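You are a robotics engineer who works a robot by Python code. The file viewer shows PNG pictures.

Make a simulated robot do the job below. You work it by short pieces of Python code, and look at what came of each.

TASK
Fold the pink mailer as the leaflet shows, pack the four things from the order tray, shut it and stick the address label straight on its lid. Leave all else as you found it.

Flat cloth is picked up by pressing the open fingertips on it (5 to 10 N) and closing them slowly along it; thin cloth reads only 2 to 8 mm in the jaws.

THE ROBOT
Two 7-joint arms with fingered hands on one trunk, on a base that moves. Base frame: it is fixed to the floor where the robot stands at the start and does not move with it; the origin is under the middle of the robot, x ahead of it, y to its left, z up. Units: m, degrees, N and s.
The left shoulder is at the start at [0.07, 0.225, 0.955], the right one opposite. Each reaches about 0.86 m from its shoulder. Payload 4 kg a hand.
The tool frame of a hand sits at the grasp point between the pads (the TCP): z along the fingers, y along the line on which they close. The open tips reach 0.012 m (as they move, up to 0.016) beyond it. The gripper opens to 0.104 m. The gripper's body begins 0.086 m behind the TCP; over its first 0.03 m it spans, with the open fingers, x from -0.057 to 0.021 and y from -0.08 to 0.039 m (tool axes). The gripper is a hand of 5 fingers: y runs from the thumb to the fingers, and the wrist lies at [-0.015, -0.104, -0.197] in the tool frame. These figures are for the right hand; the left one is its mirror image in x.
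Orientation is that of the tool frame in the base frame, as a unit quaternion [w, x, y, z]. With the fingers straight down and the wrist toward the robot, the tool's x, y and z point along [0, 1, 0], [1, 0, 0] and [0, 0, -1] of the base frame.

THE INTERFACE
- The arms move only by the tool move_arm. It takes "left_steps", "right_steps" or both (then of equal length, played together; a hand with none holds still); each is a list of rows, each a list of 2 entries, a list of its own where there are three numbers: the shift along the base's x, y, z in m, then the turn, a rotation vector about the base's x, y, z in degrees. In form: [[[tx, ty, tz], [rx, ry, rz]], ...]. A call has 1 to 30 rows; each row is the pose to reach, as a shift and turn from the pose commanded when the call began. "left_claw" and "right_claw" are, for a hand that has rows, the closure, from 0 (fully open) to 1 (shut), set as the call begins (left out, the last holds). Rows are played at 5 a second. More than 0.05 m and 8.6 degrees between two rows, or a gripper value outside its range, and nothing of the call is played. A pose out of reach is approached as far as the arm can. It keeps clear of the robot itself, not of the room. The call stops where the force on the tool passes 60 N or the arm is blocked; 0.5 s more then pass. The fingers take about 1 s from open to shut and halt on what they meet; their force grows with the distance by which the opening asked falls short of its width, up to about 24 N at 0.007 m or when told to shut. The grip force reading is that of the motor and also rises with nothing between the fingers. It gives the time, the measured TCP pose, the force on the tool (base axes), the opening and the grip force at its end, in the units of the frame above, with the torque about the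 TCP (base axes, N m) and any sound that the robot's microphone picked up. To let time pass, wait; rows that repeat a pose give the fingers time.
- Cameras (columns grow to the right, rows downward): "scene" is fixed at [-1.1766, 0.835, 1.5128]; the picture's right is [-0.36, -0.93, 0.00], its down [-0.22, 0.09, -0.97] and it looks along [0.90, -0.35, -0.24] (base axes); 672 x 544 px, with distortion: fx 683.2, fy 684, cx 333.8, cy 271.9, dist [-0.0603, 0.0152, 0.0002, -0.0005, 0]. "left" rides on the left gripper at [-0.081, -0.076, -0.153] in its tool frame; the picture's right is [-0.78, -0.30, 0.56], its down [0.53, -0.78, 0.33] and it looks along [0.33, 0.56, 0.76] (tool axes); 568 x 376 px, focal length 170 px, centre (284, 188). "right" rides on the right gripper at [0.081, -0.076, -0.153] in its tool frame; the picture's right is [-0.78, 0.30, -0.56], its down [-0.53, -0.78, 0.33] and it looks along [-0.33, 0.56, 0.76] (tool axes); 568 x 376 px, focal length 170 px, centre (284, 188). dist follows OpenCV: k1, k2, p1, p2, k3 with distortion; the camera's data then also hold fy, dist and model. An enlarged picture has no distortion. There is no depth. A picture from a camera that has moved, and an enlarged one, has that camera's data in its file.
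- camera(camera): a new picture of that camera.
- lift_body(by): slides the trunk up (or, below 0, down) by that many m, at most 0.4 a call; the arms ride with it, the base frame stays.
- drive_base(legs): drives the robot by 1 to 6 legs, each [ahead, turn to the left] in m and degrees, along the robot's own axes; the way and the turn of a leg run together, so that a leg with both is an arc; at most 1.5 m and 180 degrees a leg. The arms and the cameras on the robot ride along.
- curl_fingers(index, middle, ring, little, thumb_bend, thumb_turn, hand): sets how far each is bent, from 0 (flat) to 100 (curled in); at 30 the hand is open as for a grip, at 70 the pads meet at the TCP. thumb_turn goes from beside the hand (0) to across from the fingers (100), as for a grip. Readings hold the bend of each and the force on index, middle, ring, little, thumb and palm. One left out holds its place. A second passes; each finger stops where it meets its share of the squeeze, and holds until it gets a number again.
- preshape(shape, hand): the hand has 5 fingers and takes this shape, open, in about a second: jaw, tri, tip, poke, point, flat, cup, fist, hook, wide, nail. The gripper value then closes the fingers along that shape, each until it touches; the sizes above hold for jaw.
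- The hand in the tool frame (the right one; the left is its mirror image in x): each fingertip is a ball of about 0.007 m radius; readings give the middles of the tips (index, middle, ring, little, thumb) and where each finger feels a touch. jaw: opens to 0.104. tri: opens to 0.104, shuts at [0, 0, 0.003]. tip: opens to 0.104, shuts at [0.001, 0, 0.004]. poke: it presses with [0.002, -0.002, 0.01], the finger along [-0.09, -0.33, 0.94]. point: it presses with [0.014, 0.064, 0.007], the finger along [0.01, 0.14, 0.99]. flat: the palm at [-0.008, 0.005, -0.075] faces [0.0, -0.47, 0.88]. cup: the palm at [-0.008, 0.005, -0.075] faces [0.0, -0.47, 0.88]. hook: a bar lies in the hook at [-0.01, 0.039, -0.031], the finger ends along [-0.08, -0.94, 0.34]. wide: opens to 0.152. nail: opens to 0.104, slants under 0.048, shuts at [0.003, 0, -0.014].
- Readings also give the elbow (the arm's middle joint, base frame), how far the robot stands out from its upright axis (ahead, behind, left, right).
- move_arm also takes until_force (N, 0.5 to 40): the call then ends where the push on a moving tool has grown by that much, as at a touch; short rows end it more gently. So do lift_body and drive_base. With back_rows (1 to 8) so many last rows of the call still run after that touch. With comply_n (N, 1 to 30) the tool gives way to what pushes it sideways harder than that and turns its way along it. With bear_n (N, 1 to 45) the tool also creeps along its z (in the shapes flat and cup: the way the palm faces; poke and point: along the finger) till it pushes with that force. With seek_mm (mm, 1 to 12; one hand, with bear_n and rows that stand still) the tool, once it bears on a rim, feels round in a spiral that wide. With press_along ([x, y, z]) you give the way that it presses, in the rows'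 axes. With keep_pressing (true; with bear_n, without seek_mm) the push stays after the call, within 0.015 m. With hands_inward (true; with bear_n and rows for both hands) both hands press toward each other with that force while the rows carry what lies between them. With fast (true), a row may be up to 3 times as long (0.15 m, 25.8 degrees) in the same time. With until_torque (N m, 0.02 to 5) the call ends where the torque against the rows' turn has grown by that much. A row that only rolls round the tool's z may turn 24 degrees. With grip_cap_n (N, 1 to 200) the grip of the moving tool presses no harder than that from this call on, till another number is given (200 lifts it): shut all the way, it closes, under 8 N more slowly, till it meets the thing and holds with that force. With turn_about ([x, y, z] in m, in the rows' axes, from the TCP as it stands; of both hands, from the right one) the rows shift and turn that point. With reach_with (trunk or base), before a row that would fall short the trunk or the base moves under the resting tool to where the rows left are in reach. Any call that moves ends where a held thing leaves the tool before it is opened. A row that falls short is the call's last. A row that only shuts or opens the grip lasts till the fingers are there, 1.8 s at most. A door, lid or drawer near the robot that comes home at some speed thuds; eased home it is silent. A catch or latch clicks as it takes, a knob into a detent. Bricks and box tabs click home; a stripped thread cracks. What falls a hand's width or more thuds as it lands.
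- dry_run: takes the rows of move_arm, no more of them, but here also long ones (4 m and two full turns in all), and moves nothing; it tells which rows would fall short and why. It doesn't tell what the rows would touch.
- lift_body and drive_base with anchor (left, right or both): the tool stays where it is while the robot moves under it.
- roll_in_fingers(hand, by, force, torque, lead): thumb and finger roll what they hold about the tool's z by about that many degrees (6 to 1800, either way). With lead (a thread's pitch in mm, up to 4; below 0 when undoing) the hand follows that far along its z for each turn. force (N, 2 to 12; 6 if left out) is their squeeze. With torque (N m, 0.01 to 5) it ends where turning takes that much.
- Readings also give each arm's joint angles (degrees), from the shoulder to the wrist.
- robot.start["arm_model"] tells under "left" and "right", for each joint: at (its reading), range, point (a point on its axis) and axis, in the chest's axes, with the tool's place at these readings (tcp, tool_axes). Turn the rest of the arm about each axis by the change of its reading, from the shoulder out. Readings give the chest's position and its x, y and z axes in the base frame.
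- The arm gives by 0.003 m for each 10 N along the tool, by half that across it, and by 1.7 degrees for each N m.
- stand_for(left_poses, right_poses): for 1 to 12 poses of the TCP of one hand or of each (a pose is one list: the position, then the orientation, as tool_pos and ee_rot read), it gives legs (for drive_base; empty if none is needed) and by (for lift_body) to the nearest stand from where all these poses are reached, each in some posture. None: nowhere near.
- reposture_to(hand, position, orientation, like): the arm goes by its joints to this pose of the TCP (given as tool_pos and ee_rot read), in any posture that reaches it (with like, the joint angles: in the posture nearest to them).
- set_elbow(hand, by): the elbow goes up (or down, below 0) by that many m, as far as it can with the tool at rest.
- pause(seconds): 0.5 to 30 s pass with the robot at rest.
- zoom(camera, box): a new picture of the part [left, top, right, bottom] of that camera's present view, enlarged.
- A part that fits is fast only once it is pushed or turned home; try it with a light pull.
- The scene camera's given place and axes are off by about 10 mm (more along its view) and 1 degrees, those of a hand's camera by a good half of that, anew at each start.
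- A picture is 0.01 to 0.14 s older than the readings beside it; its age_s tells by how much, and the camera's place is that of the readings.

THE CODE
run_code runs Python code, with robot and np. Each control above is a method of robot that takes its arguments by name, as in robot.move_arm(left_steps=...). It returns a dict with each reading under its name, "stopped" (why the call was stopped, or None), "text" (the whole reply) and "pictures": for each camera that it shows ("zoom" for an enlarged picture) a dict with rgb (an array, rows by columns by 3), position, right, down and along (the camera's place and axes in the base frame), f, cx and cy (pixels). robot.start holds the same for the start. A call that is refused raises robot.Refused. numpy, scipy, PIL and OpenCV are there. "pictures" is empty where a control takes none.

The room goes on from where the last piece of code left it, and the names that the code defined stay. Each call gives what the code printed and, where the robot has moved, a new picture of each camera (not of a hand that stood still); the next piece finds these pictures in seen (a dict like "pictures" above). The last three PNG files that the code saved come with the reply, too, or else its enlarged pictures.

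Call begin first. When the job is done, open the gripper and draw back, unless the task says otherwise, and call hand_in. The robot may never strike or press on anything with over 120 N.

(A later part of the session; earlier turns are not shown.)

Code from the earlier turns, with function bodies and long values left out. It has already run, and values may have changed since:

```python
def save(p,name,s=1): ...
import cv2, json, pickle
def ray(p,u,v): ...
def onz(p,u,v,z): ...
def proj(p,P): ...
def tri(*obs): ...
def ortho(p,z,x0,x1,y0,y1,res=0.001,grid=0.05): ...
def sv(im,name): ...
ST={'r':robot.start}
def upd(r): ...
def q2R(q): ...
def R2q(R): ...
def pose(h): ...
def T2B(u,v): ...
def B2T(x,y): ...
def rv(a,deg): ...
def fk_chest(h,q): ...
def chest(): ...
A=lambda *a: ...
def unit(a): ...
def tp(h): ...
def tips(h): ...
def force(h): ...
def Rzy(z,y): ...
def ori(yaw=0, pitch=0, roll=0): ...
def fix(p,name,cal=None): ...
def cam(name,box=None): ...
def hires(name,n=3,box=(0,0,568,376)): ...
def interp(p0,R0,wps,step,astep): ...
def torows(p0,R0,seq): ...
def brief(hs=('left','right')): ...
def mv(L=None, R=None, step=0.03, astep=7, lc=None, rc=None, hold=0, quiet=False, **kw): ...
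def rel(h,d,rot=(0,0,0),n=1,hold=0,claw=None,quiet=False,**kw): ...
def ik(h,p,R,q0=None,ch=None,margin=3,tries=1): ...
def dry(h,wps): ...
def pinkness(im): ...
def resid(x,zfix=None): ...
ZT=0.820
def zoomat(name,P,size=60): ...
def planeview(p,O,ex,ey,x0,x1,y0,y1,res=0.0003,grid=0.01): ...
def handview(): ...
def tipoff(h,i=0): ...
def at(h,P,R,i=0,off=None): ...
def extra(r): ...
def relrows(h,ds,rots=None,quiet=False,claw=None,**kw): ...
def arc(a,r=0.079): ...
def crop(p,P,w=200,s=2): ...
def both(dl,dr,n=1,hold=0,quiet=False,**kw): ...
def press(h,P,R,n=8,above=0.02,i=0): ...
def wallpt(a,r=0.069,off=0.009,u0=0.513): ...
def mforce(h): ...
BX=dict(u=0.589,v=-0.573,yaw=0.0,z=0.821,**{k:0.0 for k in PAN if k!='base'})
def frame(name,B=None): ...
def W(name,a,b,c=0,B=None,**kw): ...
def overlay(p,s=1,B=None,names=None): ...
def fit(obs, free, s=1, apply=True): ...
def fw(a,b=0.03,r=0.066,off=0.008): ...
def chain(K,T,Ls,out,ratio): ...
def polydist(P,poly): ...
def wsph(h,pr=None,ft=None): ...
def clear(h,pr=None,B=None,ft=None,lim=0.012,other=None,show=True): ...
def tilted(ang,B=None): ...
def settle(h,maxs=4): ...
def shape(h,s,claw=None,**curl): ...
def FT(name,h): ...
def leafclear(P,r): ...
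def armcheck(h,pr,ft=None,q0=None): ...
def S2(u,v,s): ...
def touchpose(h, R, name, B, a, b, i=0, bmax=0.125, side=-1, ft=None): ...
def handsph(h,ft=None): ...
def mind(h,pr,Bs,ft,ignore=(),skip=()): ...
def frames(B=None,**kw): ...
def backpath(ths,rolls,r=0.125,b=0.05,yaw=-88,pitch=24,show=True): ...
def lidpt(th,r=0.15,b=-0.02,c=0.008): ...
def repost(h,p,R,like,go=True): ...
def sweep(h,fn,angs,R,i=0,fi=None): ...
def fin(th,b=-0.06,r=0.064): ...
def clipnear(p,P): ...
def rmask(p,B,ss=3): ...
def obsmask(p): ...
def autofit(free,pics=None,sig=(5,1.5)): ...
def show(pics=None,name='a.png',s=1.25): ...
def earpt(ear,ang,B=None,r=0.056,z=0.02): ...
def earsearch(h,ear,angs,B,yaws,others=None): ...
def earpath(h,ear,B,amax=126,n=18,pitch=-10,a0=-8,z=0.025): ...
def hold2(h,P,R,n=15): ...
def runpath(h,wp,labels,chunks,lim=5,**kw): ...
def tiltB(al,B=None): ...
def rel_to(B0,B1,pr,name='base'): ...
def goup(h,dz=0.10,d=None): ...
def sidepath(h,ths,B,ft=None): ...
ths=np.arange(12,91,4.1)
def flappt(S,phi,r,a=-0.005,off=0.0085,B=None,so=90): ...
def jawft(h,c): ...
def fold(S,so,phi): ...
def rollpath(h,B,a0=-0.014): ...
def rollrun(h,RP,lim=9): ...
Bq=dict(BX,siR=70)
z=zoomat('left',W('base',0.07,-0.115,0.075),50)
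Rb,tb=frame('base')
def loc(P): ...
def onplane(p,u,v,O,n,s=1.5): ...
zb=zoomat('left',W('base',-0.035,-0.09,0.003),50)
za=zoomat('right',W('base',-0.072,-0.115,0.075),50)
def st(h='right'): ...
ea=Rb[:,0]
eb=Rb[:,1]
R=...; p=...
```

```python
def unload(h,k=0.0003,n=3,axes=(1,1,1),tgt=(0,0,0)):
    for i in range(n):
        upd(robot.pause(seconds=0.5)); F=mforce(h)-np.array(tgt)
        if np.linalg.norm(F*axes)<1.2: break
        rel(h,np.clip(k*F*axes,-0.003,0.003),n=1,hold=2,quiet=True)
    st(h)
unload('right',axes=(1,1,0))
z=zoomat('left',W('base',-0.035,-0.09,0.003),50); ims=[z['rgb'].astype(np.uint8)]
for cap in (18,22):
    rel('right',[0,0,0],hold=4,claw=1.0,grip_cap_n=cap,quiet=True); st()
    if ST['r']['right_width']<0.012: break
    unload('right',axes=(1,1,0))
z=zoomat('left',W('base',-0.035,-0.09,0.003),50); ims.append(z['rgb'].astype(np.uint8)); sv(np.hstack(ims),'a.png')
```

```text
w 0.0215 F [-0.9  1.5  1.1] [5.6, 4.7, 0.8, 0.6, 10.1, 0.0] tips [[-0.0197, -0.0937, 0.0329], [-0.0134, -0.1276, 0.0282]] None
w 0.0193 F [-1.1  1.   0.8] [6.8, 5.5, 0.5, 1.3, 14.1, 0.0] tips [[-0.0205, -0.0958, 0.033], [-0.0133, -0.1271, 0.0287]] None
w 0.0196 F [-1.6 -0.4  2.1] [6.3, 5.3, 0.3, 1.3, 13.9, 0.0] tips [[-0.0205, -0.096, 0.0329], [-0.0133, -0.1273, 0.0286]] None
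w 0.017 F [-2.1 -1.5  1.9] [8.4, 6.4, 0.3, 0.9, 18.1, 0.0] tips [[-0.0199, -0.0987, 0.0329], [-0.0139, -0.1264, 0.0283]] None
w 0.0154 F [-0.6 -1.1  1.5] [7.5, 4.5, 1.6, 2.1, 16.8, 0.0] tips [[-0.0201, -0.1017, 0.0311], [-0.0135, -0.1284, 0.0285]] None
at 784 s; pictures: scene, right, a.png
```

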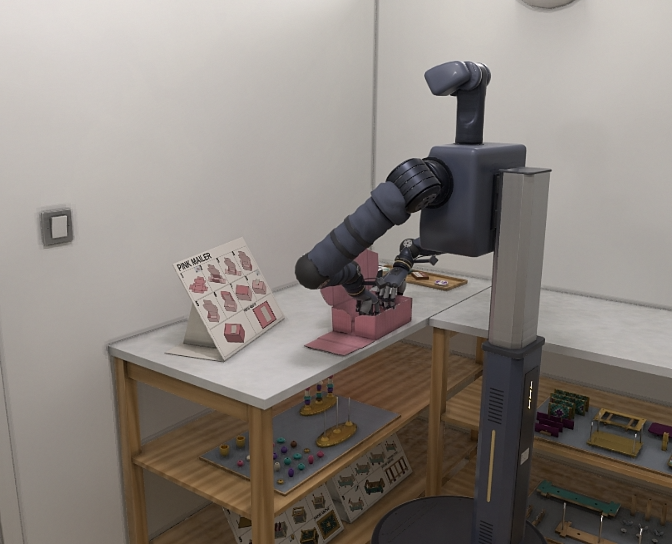

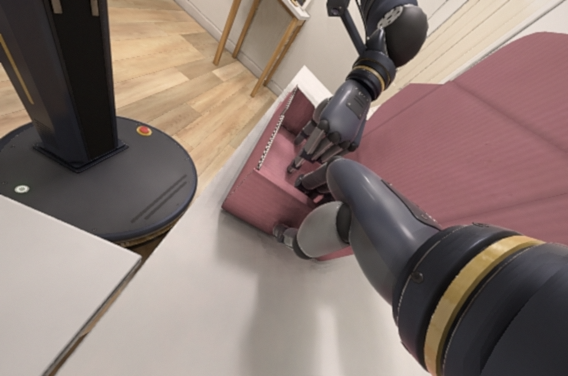

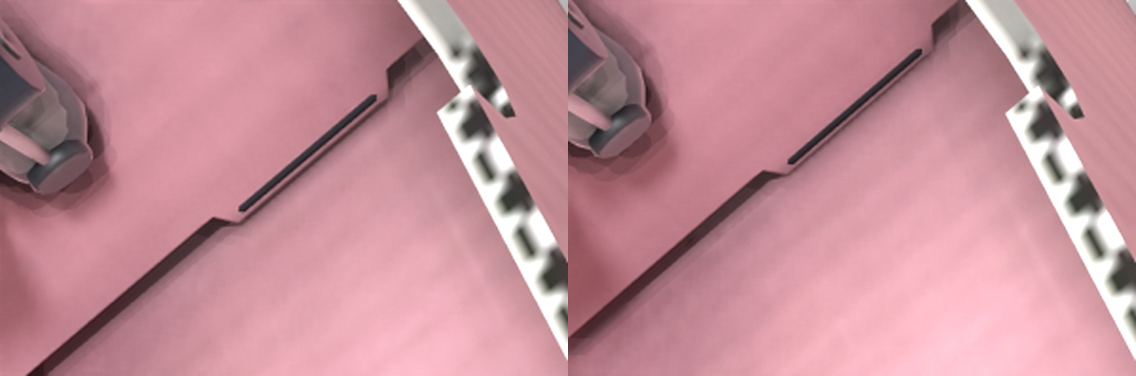

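```python
for k in range(4):
    r=rel('right',[0,0,0.0004],hold=4,claw=1.0,grip_cap_n=24,quiet=True); st()
    if ST['r']['right_width']<0.009: break
    unload('right',axes=(1,1,1),n=2)
    if ST['r']['right_width']<0.009: break
z=zoomat('left',W('base',-0.035,-0.10,0.003),50); ims.append(z['rgb'].astype(np.uint8)); sv(np.hstack(ims[-2:]),'a.png')
```

```text
w 0.0125 F [ 0.2 -4.9 -0.1] [7.3, 5.1, 1.1, 1.5, 19.1, 0.0] tips [[-0.0196, -0.1024, 0.033], [-0.014, -0.1266, 0.0298]] None
w 0.0093 F [ 0.1 -2.7  0. ] [7.2, 5.1, 1.6, 1.1, 17.6, 0.0] tips [[-0.0188, -0.1086, 0.0322], [-0.0136, -0.1279, 0.03]] None
w 0.0062 F [-0.4 -3.   0.3] [7.6, 5.7, 2.1, 1.5, 19.8, 0.0] tips [[-0.0203, -0.1079, 0.0318], [-0.014, -0.1273, 0.0302]] None
at 789 s; pictures: scene, right, a.png
```

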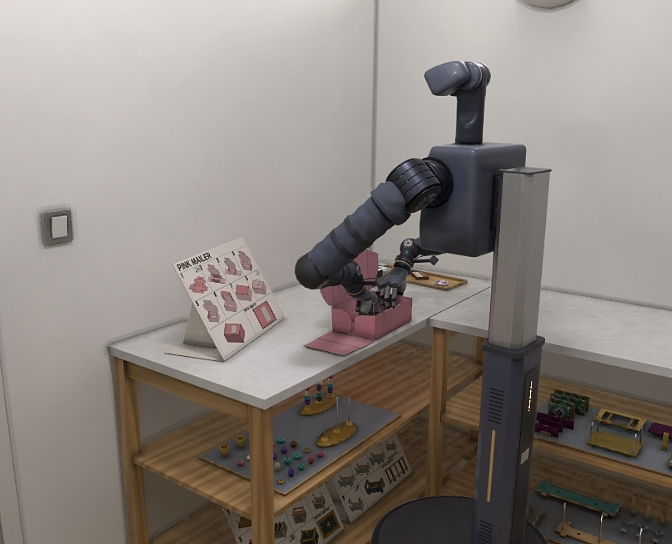

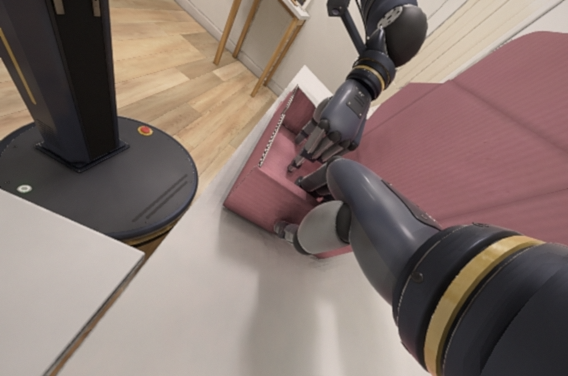

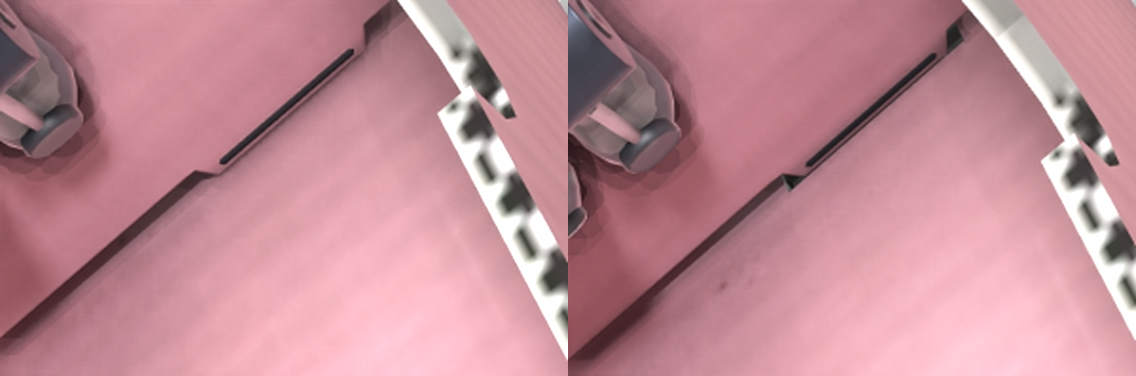

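```python
print(list(robot.start.keys()))
print([l for l in ST['r']['text'].split('\n') if not l.startswith(('left_','right_'))])
unload('right',axes=(1,1,1),n=2)
r=rel('right',[0,0,-0.001],hold=4,claw=1.0,grip_cap_n=24,quiet=True); st()
print([l for l in ST['r']['text'].split('\n') if not l.startswith(('left_','right_'))])
z=zoomat('left',W('base',-0.035,-0.10,0.003),50); ims.append(z['rgb'].astype(np.uint8)); sv(np.hstack(ims[-2:]),'a.png')
```

```text
['stopped', 'text', 'time', 'left_tool_pos', 'left_ee_rot', 'left_contact_force', 'left_ft_torque', 'left_width', 'left_gripper_force', 'left_shape', 'left_bend', 'left_finger forces', 'left_fingertips', 'left_joint angles', 'left_elbow', 'right_tool_pos', 'right_ee_rot', 'right_contact_force', 'right_ft_torque', 'right_width', 'right_gripper_force', 'right_shape', 'right_bend', 'right_finger forces', 'right_fingertips', 'right_joint angles', 'right_elbow', 'trunk travel left (down, up)', 'robot x, y, heading', 'stands out', 'chest position', 'chest axes', 'pictures', 'arm_model']
['time: 788.9', "right joints allow a turn about the tool's z of: [190.0, -130.0]", 'trunk travel left (down, up): [-0.821, 0.119]', 'robot x, y, heading: [0.3194, -0.1553, 29.2]', 'stands out: [0.485, 0.27, 0.4, 0.54]', 'chest position: [0.3207, -0.159, 1.3256]', 'chest axes: [[0.8721, 0.4894, 0.001], [-0.4894, 0.8721, 0.0006], [-0.0006, -0.001, 1.0]]']
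w 0.0061 F [-0.2 -0.1  0.6] [7.7, 5.8, 2.8, 1.9, 17.9, 0.1] tips [[-0.021, -0.1085, 0.0325], [-0.0137, -0.1277, 0.0305]] None
w 0.0061 F [-1.8  0.5  0. ] [7.9, 6.3, 3.0, 2.1, 18.4, 0.0] tips [[-0.0205, -0.106, 0.0318], [-0.0132, -0.1252, 0.0297]] None
['time: 792.8', "right joints allow a turn about the tool's z of: [190.0, -130.0]", 'trunk travel left (down, up): [-0.821, 0.119]', 'robot x, y, heading: [0.3194, -0.1553, 29.2]', 'stands out: [0.486, 0.27, 0.4, 0.539]', 'chest position: [0.32, -0.159, 1.3263]', 'chest axes: [[0.8721, 0.4894, 0.0012], [-0.4894, 0.8721, 0.0002], [-0.0009, -0.0007, 1.0]]']
at 793 s; pictures: scene, a.png
```

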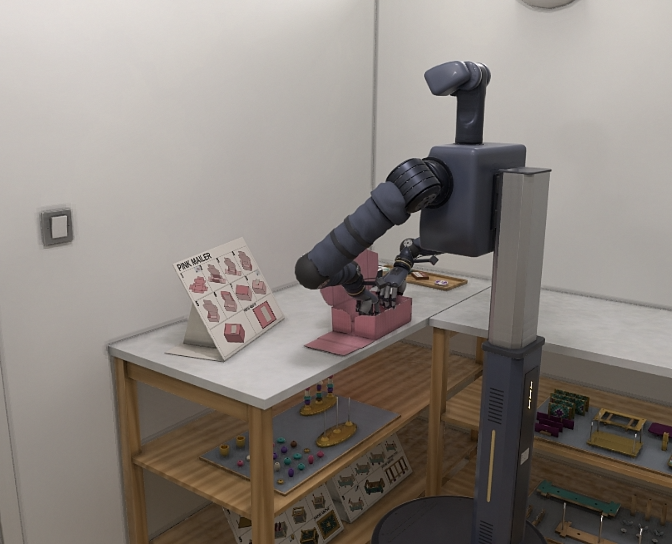

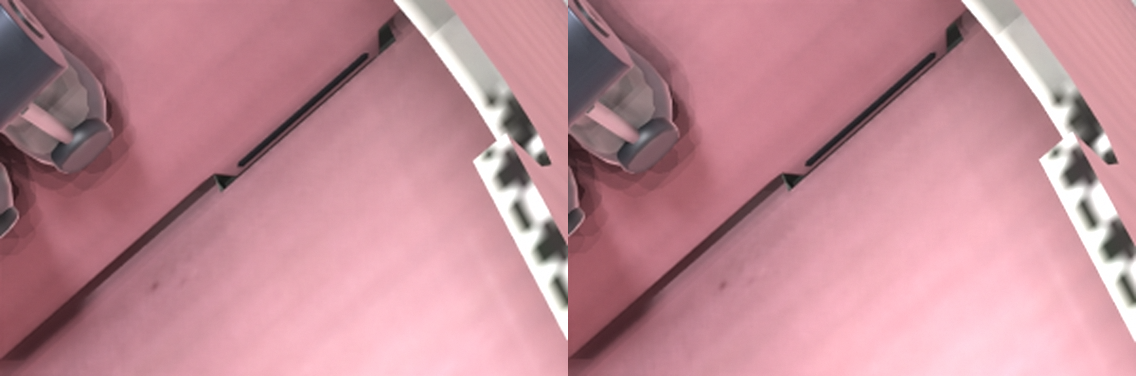

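```python
SOUNDS=[]
def upd(r):
    if 'left_tool_pos' in r: ST['r']=r
    for l in r.get('text','').split('\n'):
        if any(w in l.lower() for w in ('sound','click','thud','heard','micro','crack')): print('  ## ',r.get('time'),l); SOUNDS.append((r.get('time'),l))
    return r
for k in range(3):
    p,R=tp('right'); T=tips('right')[4]; Q=rv(ea,-2.0)
    r=mv(R=[(T+Q@(p-T)-A(0,0,0.0007),Q@R)],step=0.002,astep=1,hold=3,quiet=True); st()
z=zoomat('left',W('base',-0.035,-0.10,0.003),50); ims.append(z['rgb'].astype(np.uint8))
unload('right')
for cap in (10,5,2):
    rel('right',[0,0,0],hold=4,claw=1.0,grip_cap_n=cap,quiet=True); st()
z=zoomat('left',W('base',-0.035,-0.10,0.003),50); ims.append(z['rgb'].astype(np.uint8)); sv(np.hstack(ims[-3:]),'a.png')
```

```text
w 0.0066 F [ 0.3 -0.2  3.4] [7.8, 7.3, 2.6, 2.1, 19.6, 0.0] tips [[-0.0207, -0.1059, 0.031], [-0.0134, -0.1251, 0.0295]] None
w 0.0066 F [-2.  -1.2  5.4] [7.9, 7.2, 2.0, 1.4, 19.8, 0.1] tips [[-0.0198, -0.1072, 0.0306], [-0.0125, -0.1265, 0.03]] None
w 0.0067 F [-0.9 -0.8  6.2] [8.4, 7.3, 1.9, 1.8, 20.3, 0.0] tips [[-0.0198, -0.1071, 0.0302], [-0.0125, -0.1265, 0.0301]] None
w 0.0063 F [-0.9  0.2  2.4] [8.6, 6.9, 2.1, 1.8, 19.3, 0.1] tips [[-0.0202, -0.1072, 0.0304], [-0.0129, -0.1265, 0.0303]] None
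w 0.0076 F [-0.6  0.6  1.2] [2.5, 3.5, 0.8, 1.3, 7.1, 0.1] tips [[-0.0193, -0.1068, 0.0307], [-0.0132, -0.1273, 0.0293]] None
  ##  802.9 heard: click, click
  >> heard: click, click
w 0.0074 F [-0.6  0.4  1.6] [1.0, 3.0, 0.0, 1.0, 3.7, 0.1] tips [[-0.0188, -0.1065, 0.03], [-0.0132, -0.1272, 0.0292]] None
w 0.0077 F [0.  0.9 1.9] [0.7, 1.6, 0.0, 0.8, 1.8, 0.1] tips [[-0.0189, -0.1066, 0.0298], [-0.0129, -0.1284, 0.0291]] None
at 804 s; pictures: scene, right, a.png
```

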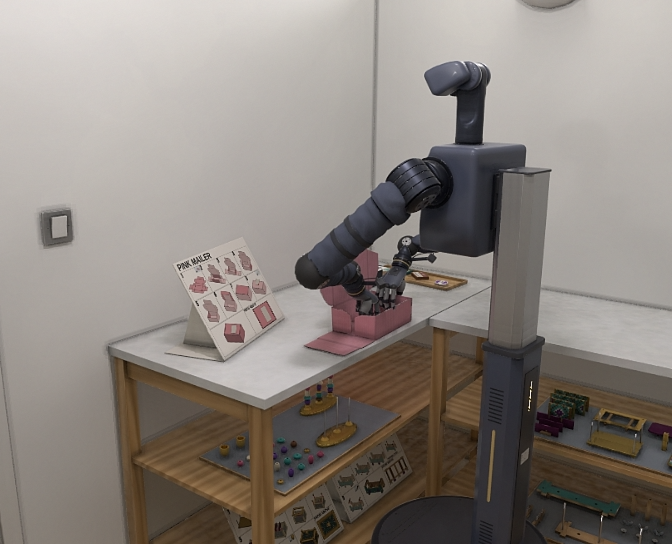

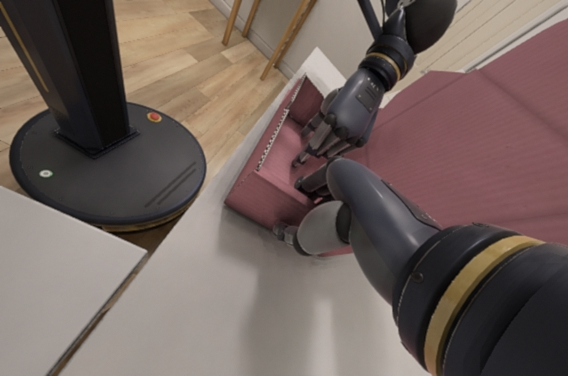

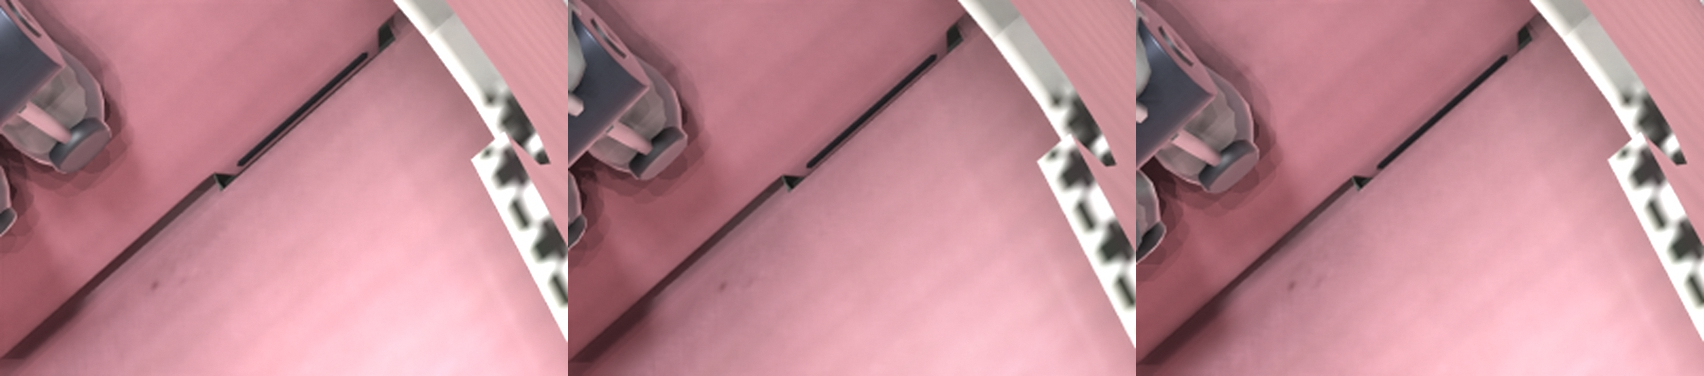

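```python
rel('right',[0,0,0],hold=4,claw=0.65,grip_cap_n=12,quiet=True); settle('right')
goup('right',0.085)
p,R=tp('right'); mv(R=[(p+A(-0.02,-0.06,0.03),R)],step=0.02)
BX.update(soR=90,spR=90,siR=90)
pics=autofit(['u','v','yaw','back']); show(pics)
z=zoomat('left',W('base',0,-0.105,0.035),150)
sv(np.hstack([cv2.resize(z['rgb'].astype(np.uint8),None,fx=1.5,fy=1.5,interpolation=cv2.INTER_CUBIC),overlay(z,1.5,None,['soR','spR','siR'])]),'b.png')
ps=cam('scene',[350,265,430,330]); sv(np.hstack([ps['rgb'].astype(np.uint8),overlay(ps,1)]),'c.png')
```

```text
R p [ 0.5586 -0.6067  0.9696] z [-0.    0.07 -1.  ] y [-0.03  1.    0.07] F [-0.1 -0.1  0. ] ff [0.1, 0.0, 0.1, 0.0, 0.1, 0.1] w 0.0351 q [ 23  65 -37 104 104 -72 -76]
{'u': 0.5862, 'v': -0.428, 'yaw': 2.2, 'back': 86.9} rms 0.135
at 810 s; pictures: scene, right, a.png, b.png, c.png
```

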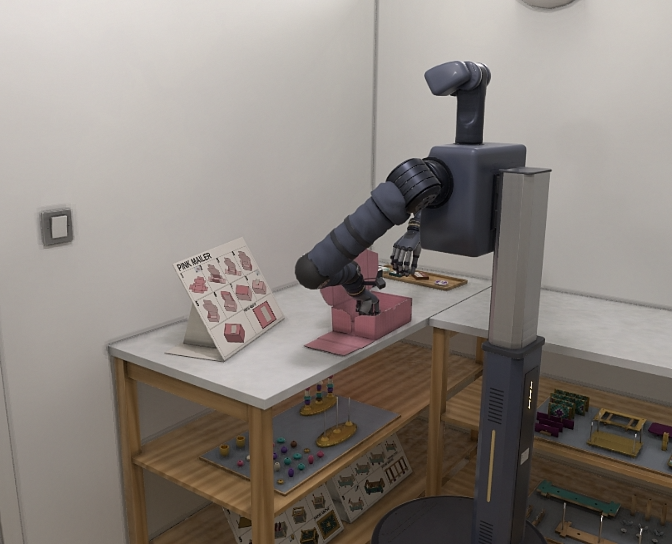

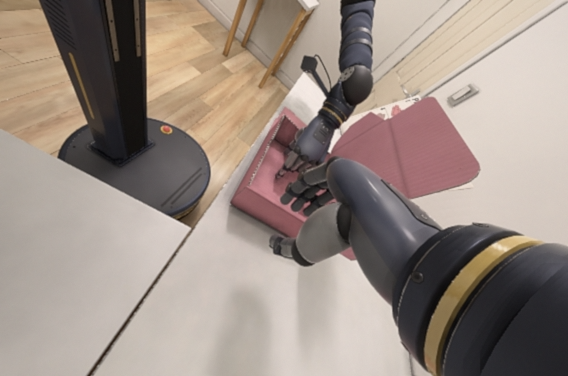

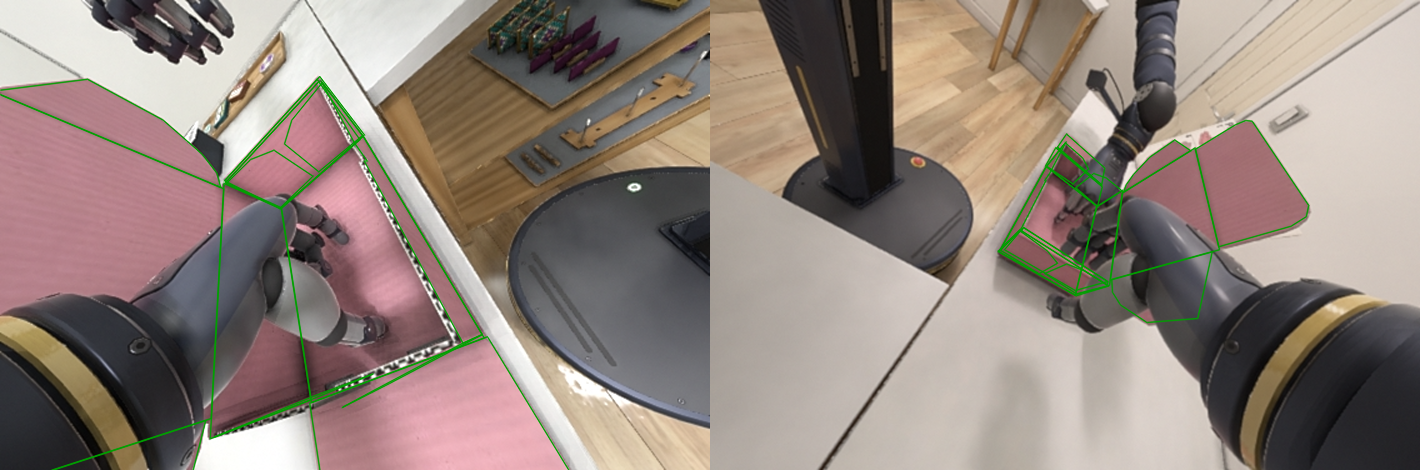

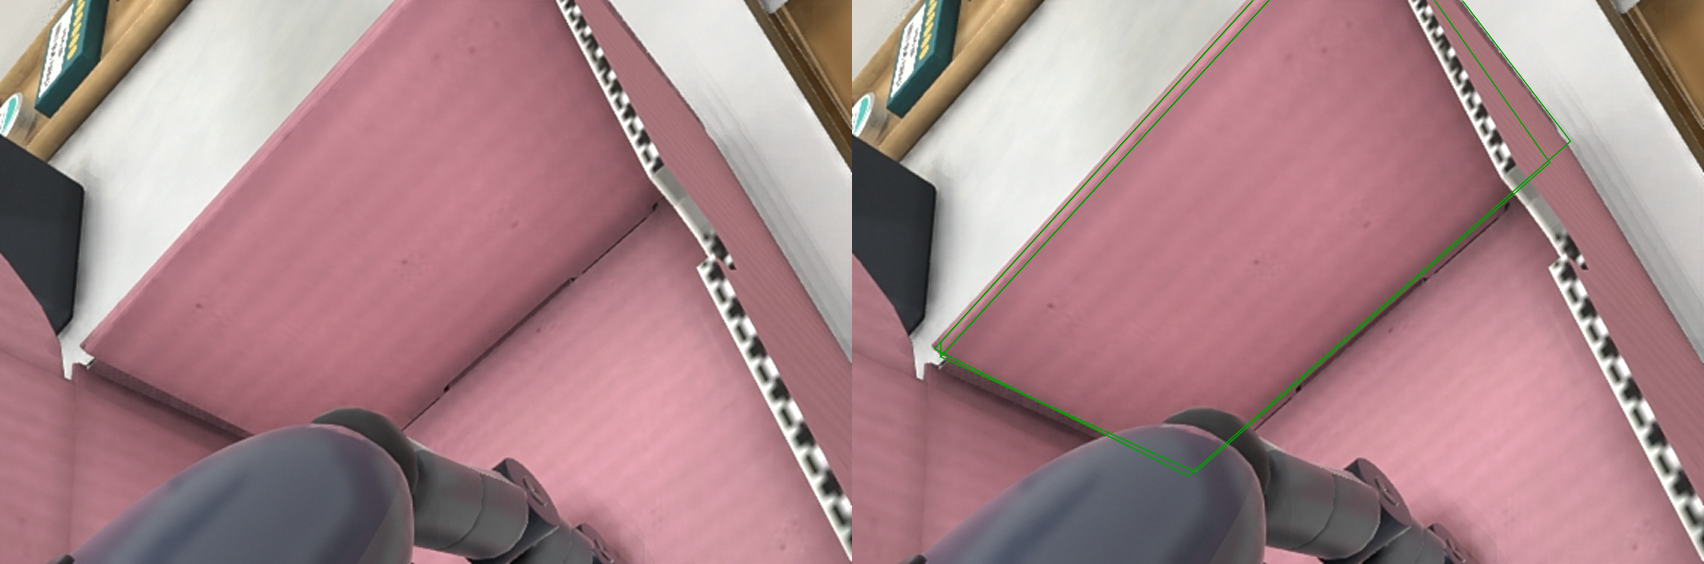

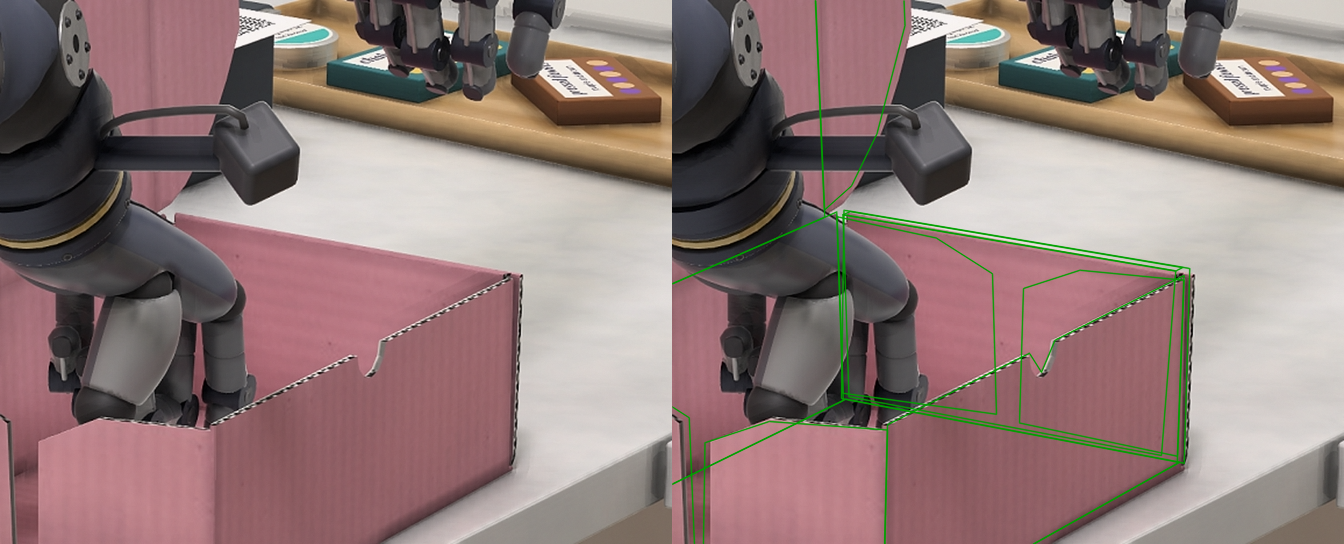

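```python
goup('left',0.12)
brief()
Rp=ori(90+BX['yaw'],0,0); Pp=W('base',-0.045,-0.1145,0.055); prP=(Pp,Rp)
clear('right',prP,ft=jawft('right',0.65),lim=0.015); armcheck('right',prP)
B16=tiltB(16); armcheck('right',rel_to(BX,B16,prP))
for yw,pt in ((-60,23),(-75,23),(-88,23)):
    Rf=ori(yw,pt,0); P=W('base',-0.036,0.252,0); P[2]=ZT+0.009
    pr=at('left',P,Rf,off=FT('flat','left')[1]); print(yw,pt)
    clear('left',pr,B16,ft=FT('flat','left')); armcheck('left',pr,FT('flat','left'))
    armcheck('left',(pr[0]-0.06*rv([0,0,1],yw)@A(1,0,0),Rf),FT('flat','left'))
o=sidepath('left',ths,BX,FT('flat','left')); q0=None
for th,(pr,nm,q) in list(zip(ths,o))[::6]+[(ths[-1],o[-1])]: q0=armcheck('left',pr,FT('flat','left'),q0=q0)
for pr,c,kw in rollpath('left',BX)[::4]: q0=armcheck('left',pr,jawft('left',c),q0=q0)
```

```text
STOPPED stopped in row 3 (left hand): the held thing left the tool; the commanded pose is now the measured one
L p [ 0.5726 -0.3858  0.9524] z [-0.  0. -1.] y [ 0.06 -1.   -0.  ] F [-0.6 -0.3  0.4] ff [0.1, 0.0, 0.1, 0.0, 0.0, 0.0] w 0.071 q [ 52  26 -78 108  60 -57  -7]
R p [ 0.5599 -0.6058  0.9678] z [-0.01  0.07 -1.  ] y [-0.03  1.    0.07] F [ 0.  -0.9 -0.4] ff [0.0, 0.0, 0.0, 0.1, 0.1, 0.0] w 0.0351 q [ 23  65 -37 104 104 -72 -76]
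r siR/index_tip:14 soR/thumb_tip:15 siR/middle_tip:15
r ik 0.0000 [ 20  54 -46 103  87 -63 -70] elbow [ 0.3  -0.8   1.14] wrist [ 0.56 -0.65  1.07] leaf 0.336 0.452 forearm z 0.203
r ik 0.0000 [ 32  47 -48  91  94 -82 -63] elbow [ 0.36 -0.78  1.13] wrist [ 0.64 -0.65  1.09] leaf 0.321 0.413 forearm z 0.223
-60 23
l table/ring_tip:2 table/middle_tip:2 table/index_tip:3 siL/ring:5 siL/ring_tip:5 table/little_tip:5 siL/index:7 siL/middle:10 siL/index_tip:11 siL/middle_tip:12
l ik 0.0001 [ 10  64 -79  95  36  23  -1] elbow [0.32 0.2  1.17] wrist [0.41 0.05 0.91] leaf 0.240 0.312 forearm z 0.040
l ik 0.0000 [ 10  69 -85  92  36  33  -2] elbow [0.31 0.21 1.19] wrist [0.38 0.1  0.91] leaf 0.256 0.344 forearm z 0.040
-75 23
l table/ring_tip:2 table/middle_tip:2 siL/ring:3 siL/ring_tip:3 table/index_tip:3 table/little_tip:5 siL/index:6 siL/middle:9 siL/index_tip:10 siL/middle_tip:11
l ik 0.0000 [  57   56 -137   86   47   40   -1] elbow [0.44 0.17 1.21] wrist [0.48 0.08 0.91] leaf 0.229 0.251 forearm z 0.040
l ik 0.0000 [  55   60 -138   82   40   47    3] elbow [0.42 0.18 1.21] wrist [0.46 0.14 0.91] leaf 0.230 0.274 forearm z 0.040
-88 23
l siL/ring:0 siL/ring_tip:1 table/ring_tip:2 table/middle_tip:2 siL/little_tip:3 table/index_tip:3 table/little_tip:5 siL/index:6 siL/middle:7 siL/little:8 siL/index_tip:9 siL/middle_tip:9
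l ik 0.0000 [  13   56  -60   77  142  -49 -125] elbow [0.34 0.17 1.13] wrist [0.54 0.09 0.91] leaf 0.200 0.196 forearm z 0.040
l ik 0.0001 [  12   59  -60   70  146  -57 -131] elbow [0.34 0.18 1.15] wrist [0.53 0.15 0.91] leaf 0.193 0.211 forearm z 0.040
l ik 0.0001 [ 17  65 -88  94  39  26  -3] elbow [0.33 0.2  1.18] wrist [0.42 0.06 0.91] leaf 0.236 0.307 forearm z 0.041
l ik 0.0001 [  39   69 -103  102   19   23   20] elbow [0.37 0.21 1.22] wrist [0.48 0.05 0.97] leaf 0.234 0.273 forearm z 0.103
l ik 0.0000 [  60   63 -117  101    2   26   41] elbow [0.43 0.19 1.24] wrist [0.55 0.02 1.  ] leaf 0.234 0.227 forearm z 0.135
l ik 0.0000 [  61   58 -115  104    3   18   42] elbow [0.45 0.17 1.23] wrist [ 0.55 -0.03  1.01] leaf 0.247 0.240 forearm z 0.143
l ik 0.0000 [  61   57 -115  104    3   17   42] elbow [0.45 0.17 1.22] wrist [ 0.55 -0.04  1.01] leaf 0.248 0.241 forearm z 0.143
l ik 0.0000 [  59   57 -109  102    5   30   41] elbow [0.45 0.17 1.22] wrist [ 0.57 -0.04  1.02] leaf 0.234 0.224 forearm z 0.153
l ik 0.0000 [  56   46 -106  100    8   21   40] elbow [0.48 0.12 1.19] wrist [ 0.58 -0.12  1.01] leaf 0.244 0.235 forearm z 0.143
l ik 0.0000 [  54   41 -106   95    8   19   39] elbow [0.49 0.1  1.17] wrist [ 0.58 -0.14  0.99] leaf 0.238 0.228 forearm z 0.117
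l ik 0.0000 [  70   34 -123  100    8    2   51] elbow [0.54 0.06 1.22] wrist [ 0.58 -0.18  1.03] leaf 0.257 0.252 forearm z 0.155
l ik 0.0000 [  79   27 -133  101   12   -4   56] elbow [0.57 0.03 1.26] wrist [ 0.58 -0.19  1.04] leaf 0.249 0.261 forearm z 0.168
at 812 s; pictures: scene, left
```

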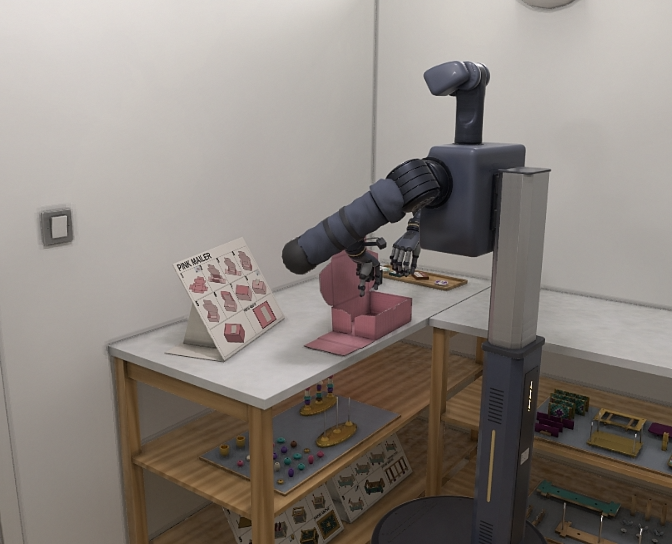

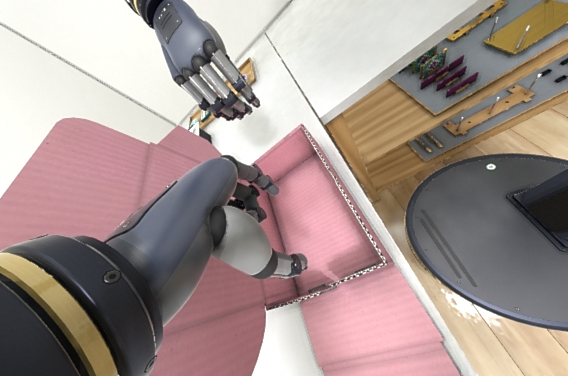

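```python
z=zoomat('left',W('base',0,0.115,0.04),190)
sv(np.hstack([cv2.resize(z['rgb'].astype(np.uint8),None,fx=1.5,fy=1.5,interpolation=cv2.INTER_CUBIC),overlay(z,1.5,None,['feL','beL','base'])]),'b.png')
Rf=ori(-60,23,0); df=rv([0,0,1],-60)@A(1,0,0)
p,R=tp('left')
mv(L=[(A(0.54,-0.22,0.97),ori(-75,10,0)),(A(0.50,-0.09,0.93),Rf)],step=0.02,quiet=True)
shape('left','flat',claw=0)
P=W('base',-0.036,0.252,0); P[2]=ZT+0.009
prF=at('left',P,Rf,1)
mv(L=[(prF[0]-0.06*df+A(0,0,0.03),Rf),(prF[0]-0.06*df+A(0,0,0.003),Rf)],R=[(Pp+A(0,0,0.06),Rp)],step=0.015,hold=1)
clear('left')
pics=autofit(['u','v','yaw','back']); show(pics)
```

```text
L p [ 0.4567 -0.0515  0.7727] z [ 0.19 -0.34 -0.92] y [ 0.46 -0.8   0.39] F [-0.2  0.   1.3] ff [0.1, 0.0, 0.1, 0.0, 0.0, 0.0] w 0.0961 q [ -36   49  -13   93  136  -36 -122]
R p [ 0.5452 -0.5461  0.9378] z [-0.  0. -1.] y [-0.04  1.    0.  ] F [-0.7  0.1 -0.2] ff [0.0, 0.1, 0.0, 0.1, 0.1, 0.0] w 0.0351 q [ 23  59 -43 111  90 -68 -64]
l table/middle_tip:4 table/ring_tip:6 table/index_tip:6
{'u': 0.587, 'v': -0.4285, 'yaw': 2.5, 'back': 87.3} rms 0.166
at 824 s; pictures: scene, right, left, b.png, a.png
```

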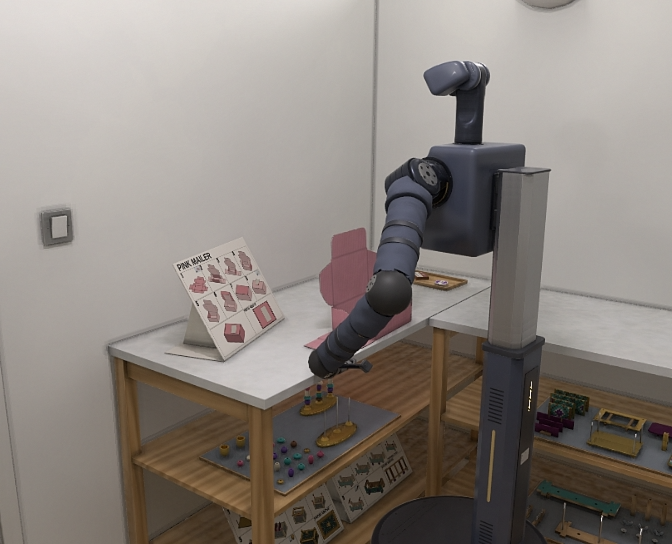

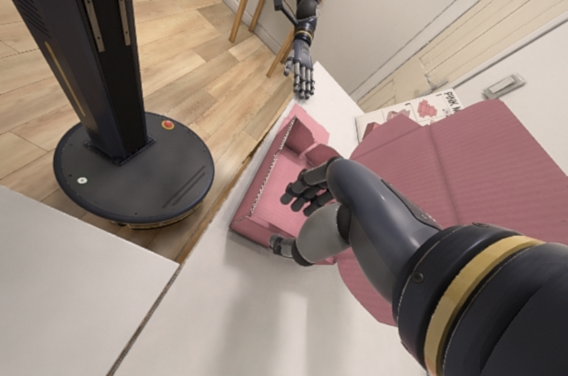

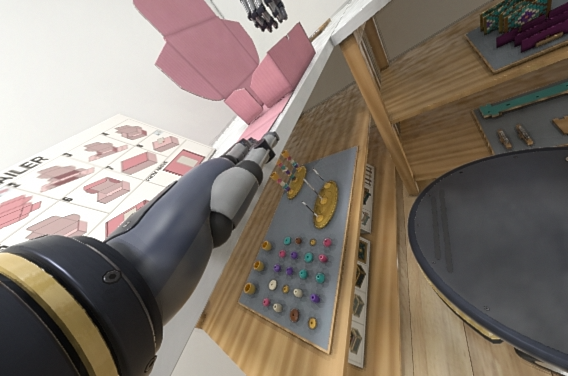

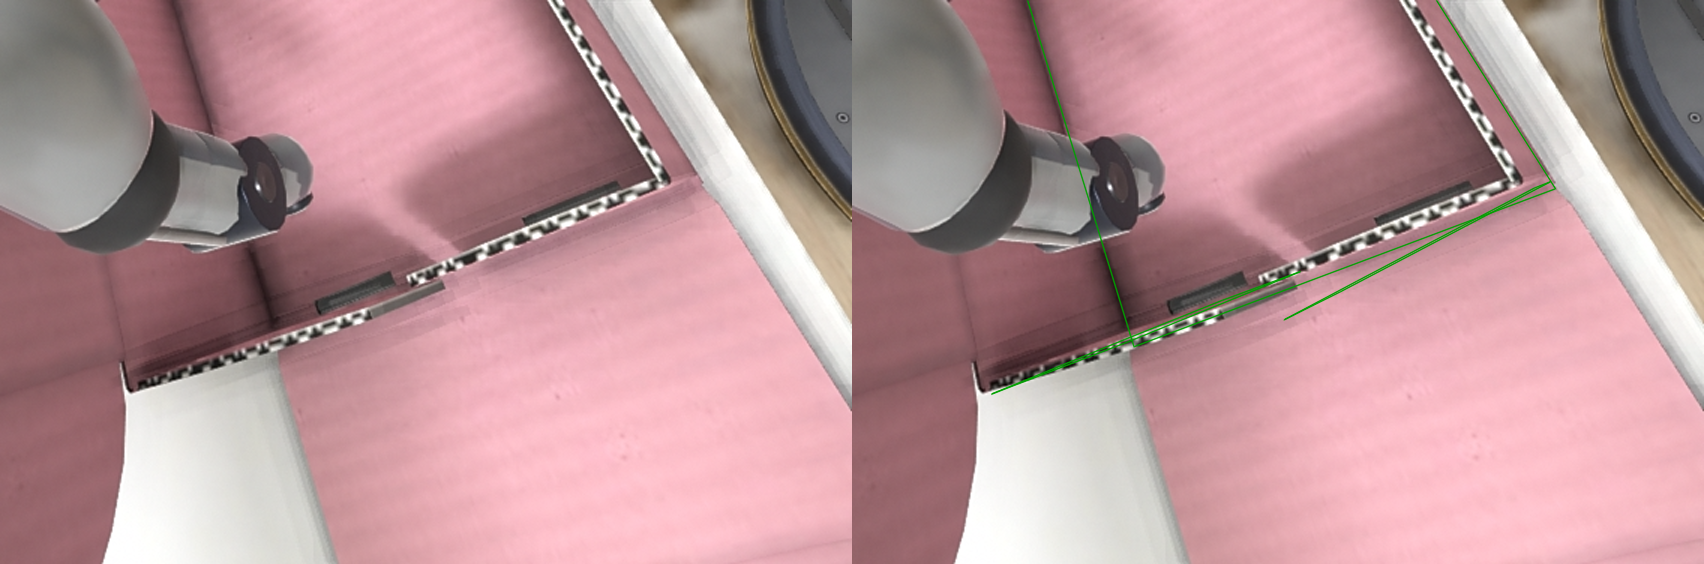

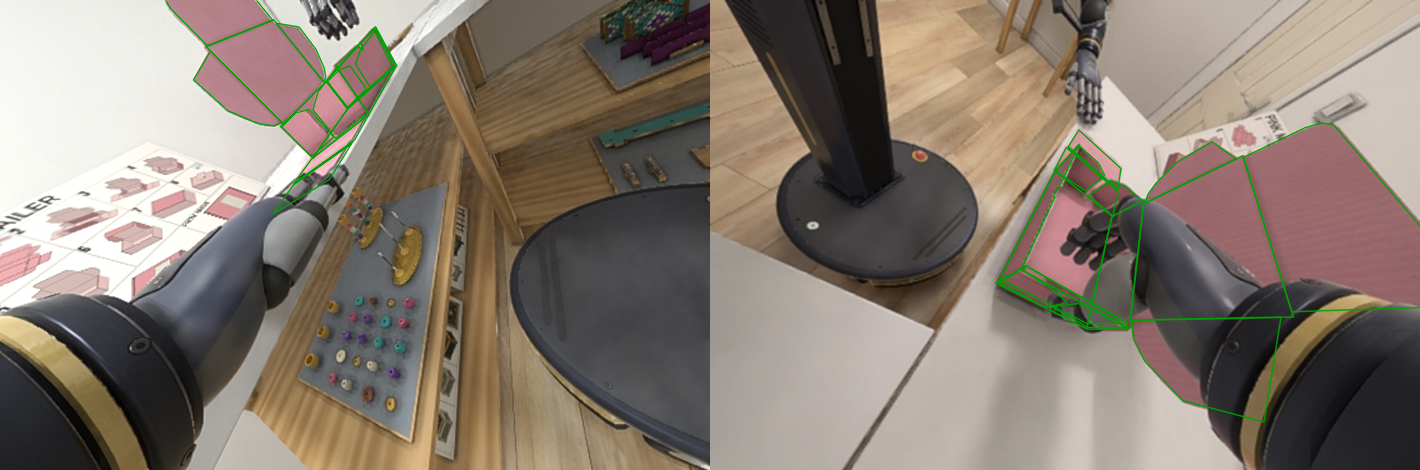

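```python
BX.update(feL=91,beL=89.5,feR=90,beR=90)
Rp=ori(90+BX['yaw'],0,0); Pp=W('base',-0.045,-0.1145,0.055)
mv(R=[(Pp+A(0,0,0.03),Rp),(Pp,Rp)],step=0.01,hold=1,quiet=True)
rel('right',[0,0,0],claw=1,hold=5,grip_cap_n=6,quiet=True); settle('right'); brief(['right'])
B0=dict(BX); pr0=tp('right')
mv(R=[rel_to(B0,tiltB(a_,B0),pr0) for a_ in (4,8,12,16)],step=0.006,hold=2)
B16=tiltB(16,B0)
pl,pr_=cam('left'),cam('right')
sv(np.hstack([overlay(pl,1.25,B16),overlay(pr_,1.25,B16)]),'a.png')
```

```text
R p [ 0.5466 -0.5429  0.8751] z [ 0. -0. -1.] y [-0.04  1.   -0.01] F [-0.8  0.6  0.4] ff [3.3, 0.8, 1.3, 0.1, 5.3, 0.1] w 0.0056 q [ 20  54 -46 103  86 -64 -70]
R p [ 0.5666 -0.5419  0.9094] z [-0.28 -0.02 -0.96] y [-0.05  1.   -0.  ] F [-0.6 -0.5 -0.6] ff [3.4, 0.7, 1.1, 0.1, 5.2, 0.0] w 0.0055 q [ 32  46 -48  91  94 -83 -64]
at 831 s; pictures: scene, right, a.png
```

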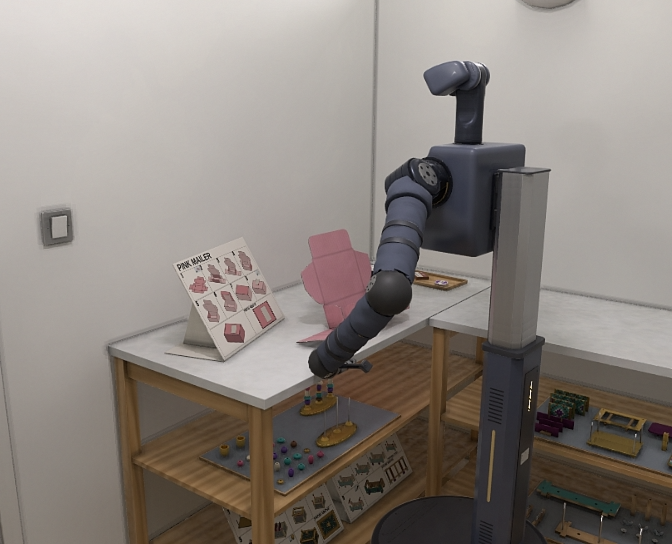

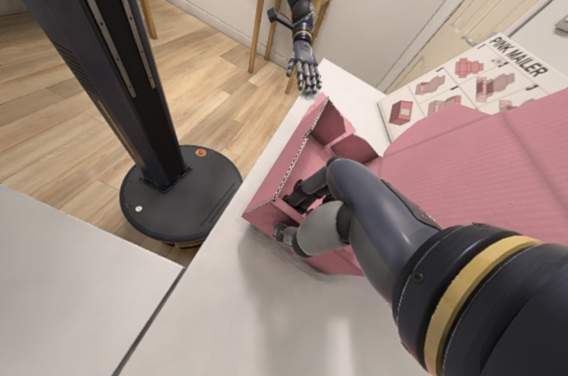

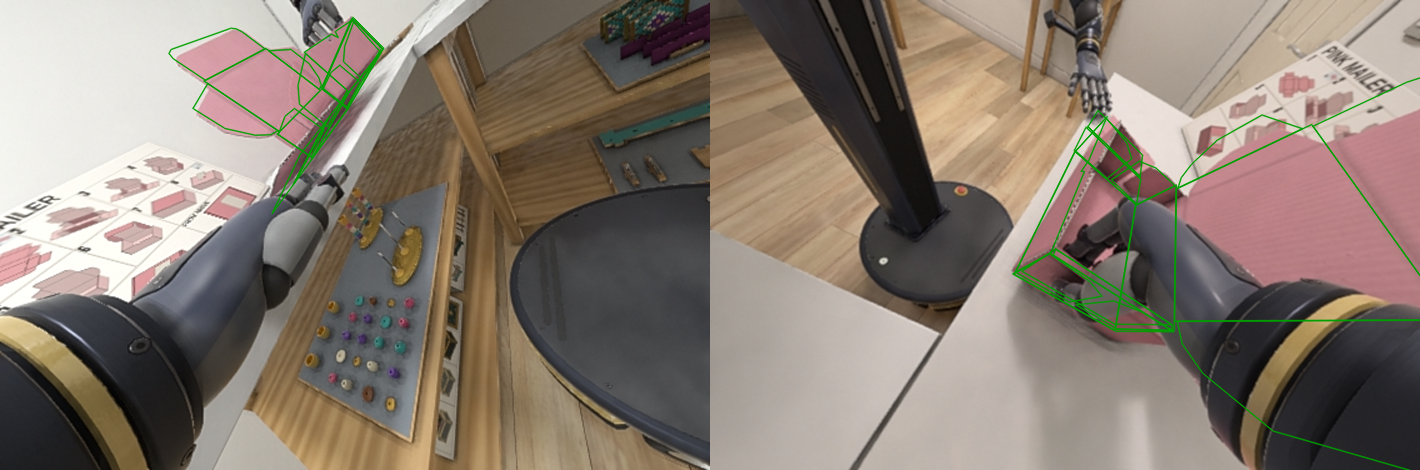

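```python
BX.update(B16); BX['yaw']-=4; BX['u']+=0.008
pics=autofit(['u','v','z','yaw','pit','rol'],sig=(8,4,1.5)); show(pics)
print([np.round(W('siL',a,0.279),3) for a in (-0.071,0,0.071)])
```

```text
{'u': 0.5976, 'v': -0.4332, 'z': 0.846, 'yaw': -1.7, 'pit': 17.6, 'rol': -0.1} rms 0.150
[array([ 0.538, -0.152,  0.867]), array([ 0.606, -0.154,  0.846]), array([ 0.673, -0.156,  0.824])]
at 831 s; pictures: a.png
```

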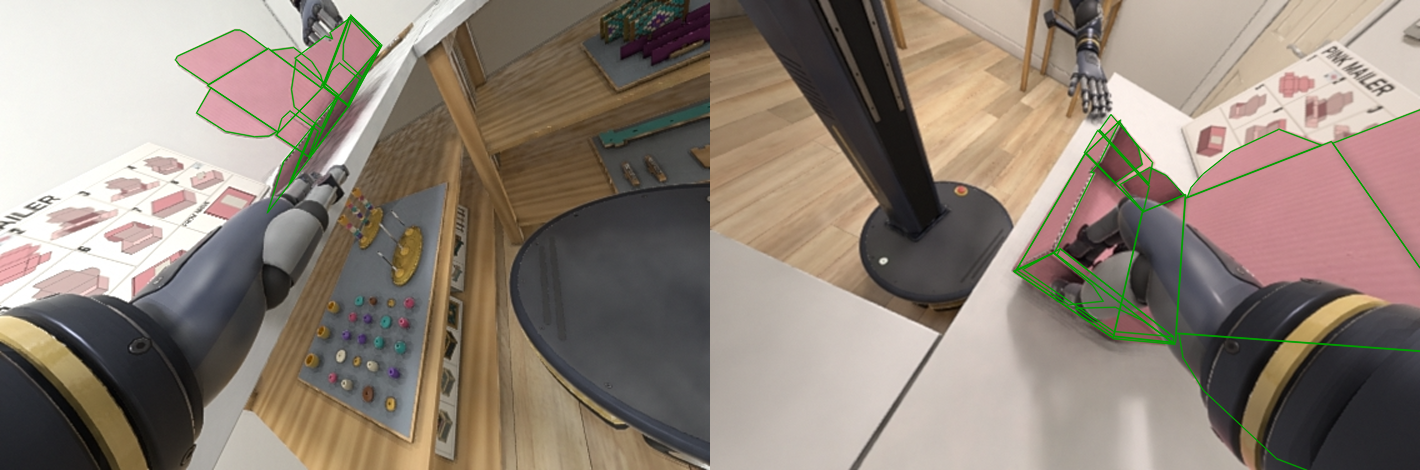

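```python
Bt=dict(BX); B1=dict(BX,pit=0,rol=0,z=0.821,u=BX['u']-0.0035)
P=W('base',-0.036,0.250,0,B1); P[2]=ZT+0.009
prF=at('left',P,Rf,1); clear('left',prF,Bt)
mv(L=[(prF[0]-0.05*df+A(0,0,0.001),Rf),prF],step=0.008,hold=1)
mv(R=[rel_to(B0,tiltB(a_,B0),pr0) for a_ in (12,8,5,2,0)],step=0.005,hold=2)
rel('right',[0,0,0],claw=0.65,hold=4,quiet=True); settle('right')
goup('right',0.075)
shape('right','tip',claw=0.3)
BX.update(B1); BX['soL']=8
pics=autofit(['u','v','yaw','soL','back','rol'],sig=(8,4,1.5)); show(pics)
```

```text
l table/middle_tip:2 table/ring_tip:4 table/index_tip:4 table/little_tip:7 siL/ring_tip:10 siL/ring:10
L p [ 0.5116 -0.1099  0.7715] z [ 0.19 -0.34 -0.92] y [ 0.46 -0.8   0.39] F [-1.2 -0.3  0.2] ff [0.1, 0.0, 0.0, 0.0, 0.0, 0.1] w 0.0961 q [ -21   48  -26   94  128  -27 -110]
R p [ 0.5481 -0.5428  0.8741] z [ 0.01 -0.01 -1.  ] y [-0.04  1.   -0.01] F [-0.3  0.1  4.1] ff [2.6, 1.3, 1.6, 0.0, 5.7, 0.0] w 0.0053 q [ 20  54 -45 103  86 -64 -70]
{'u': 0.6003, 'v': -0.4289, 'yaw': -2.2, 'soL': 7.8, 'back': 87.0, 'rol': 2.8} rms 0.234
at 846 s; pictures: scene, right, left, a.png
```

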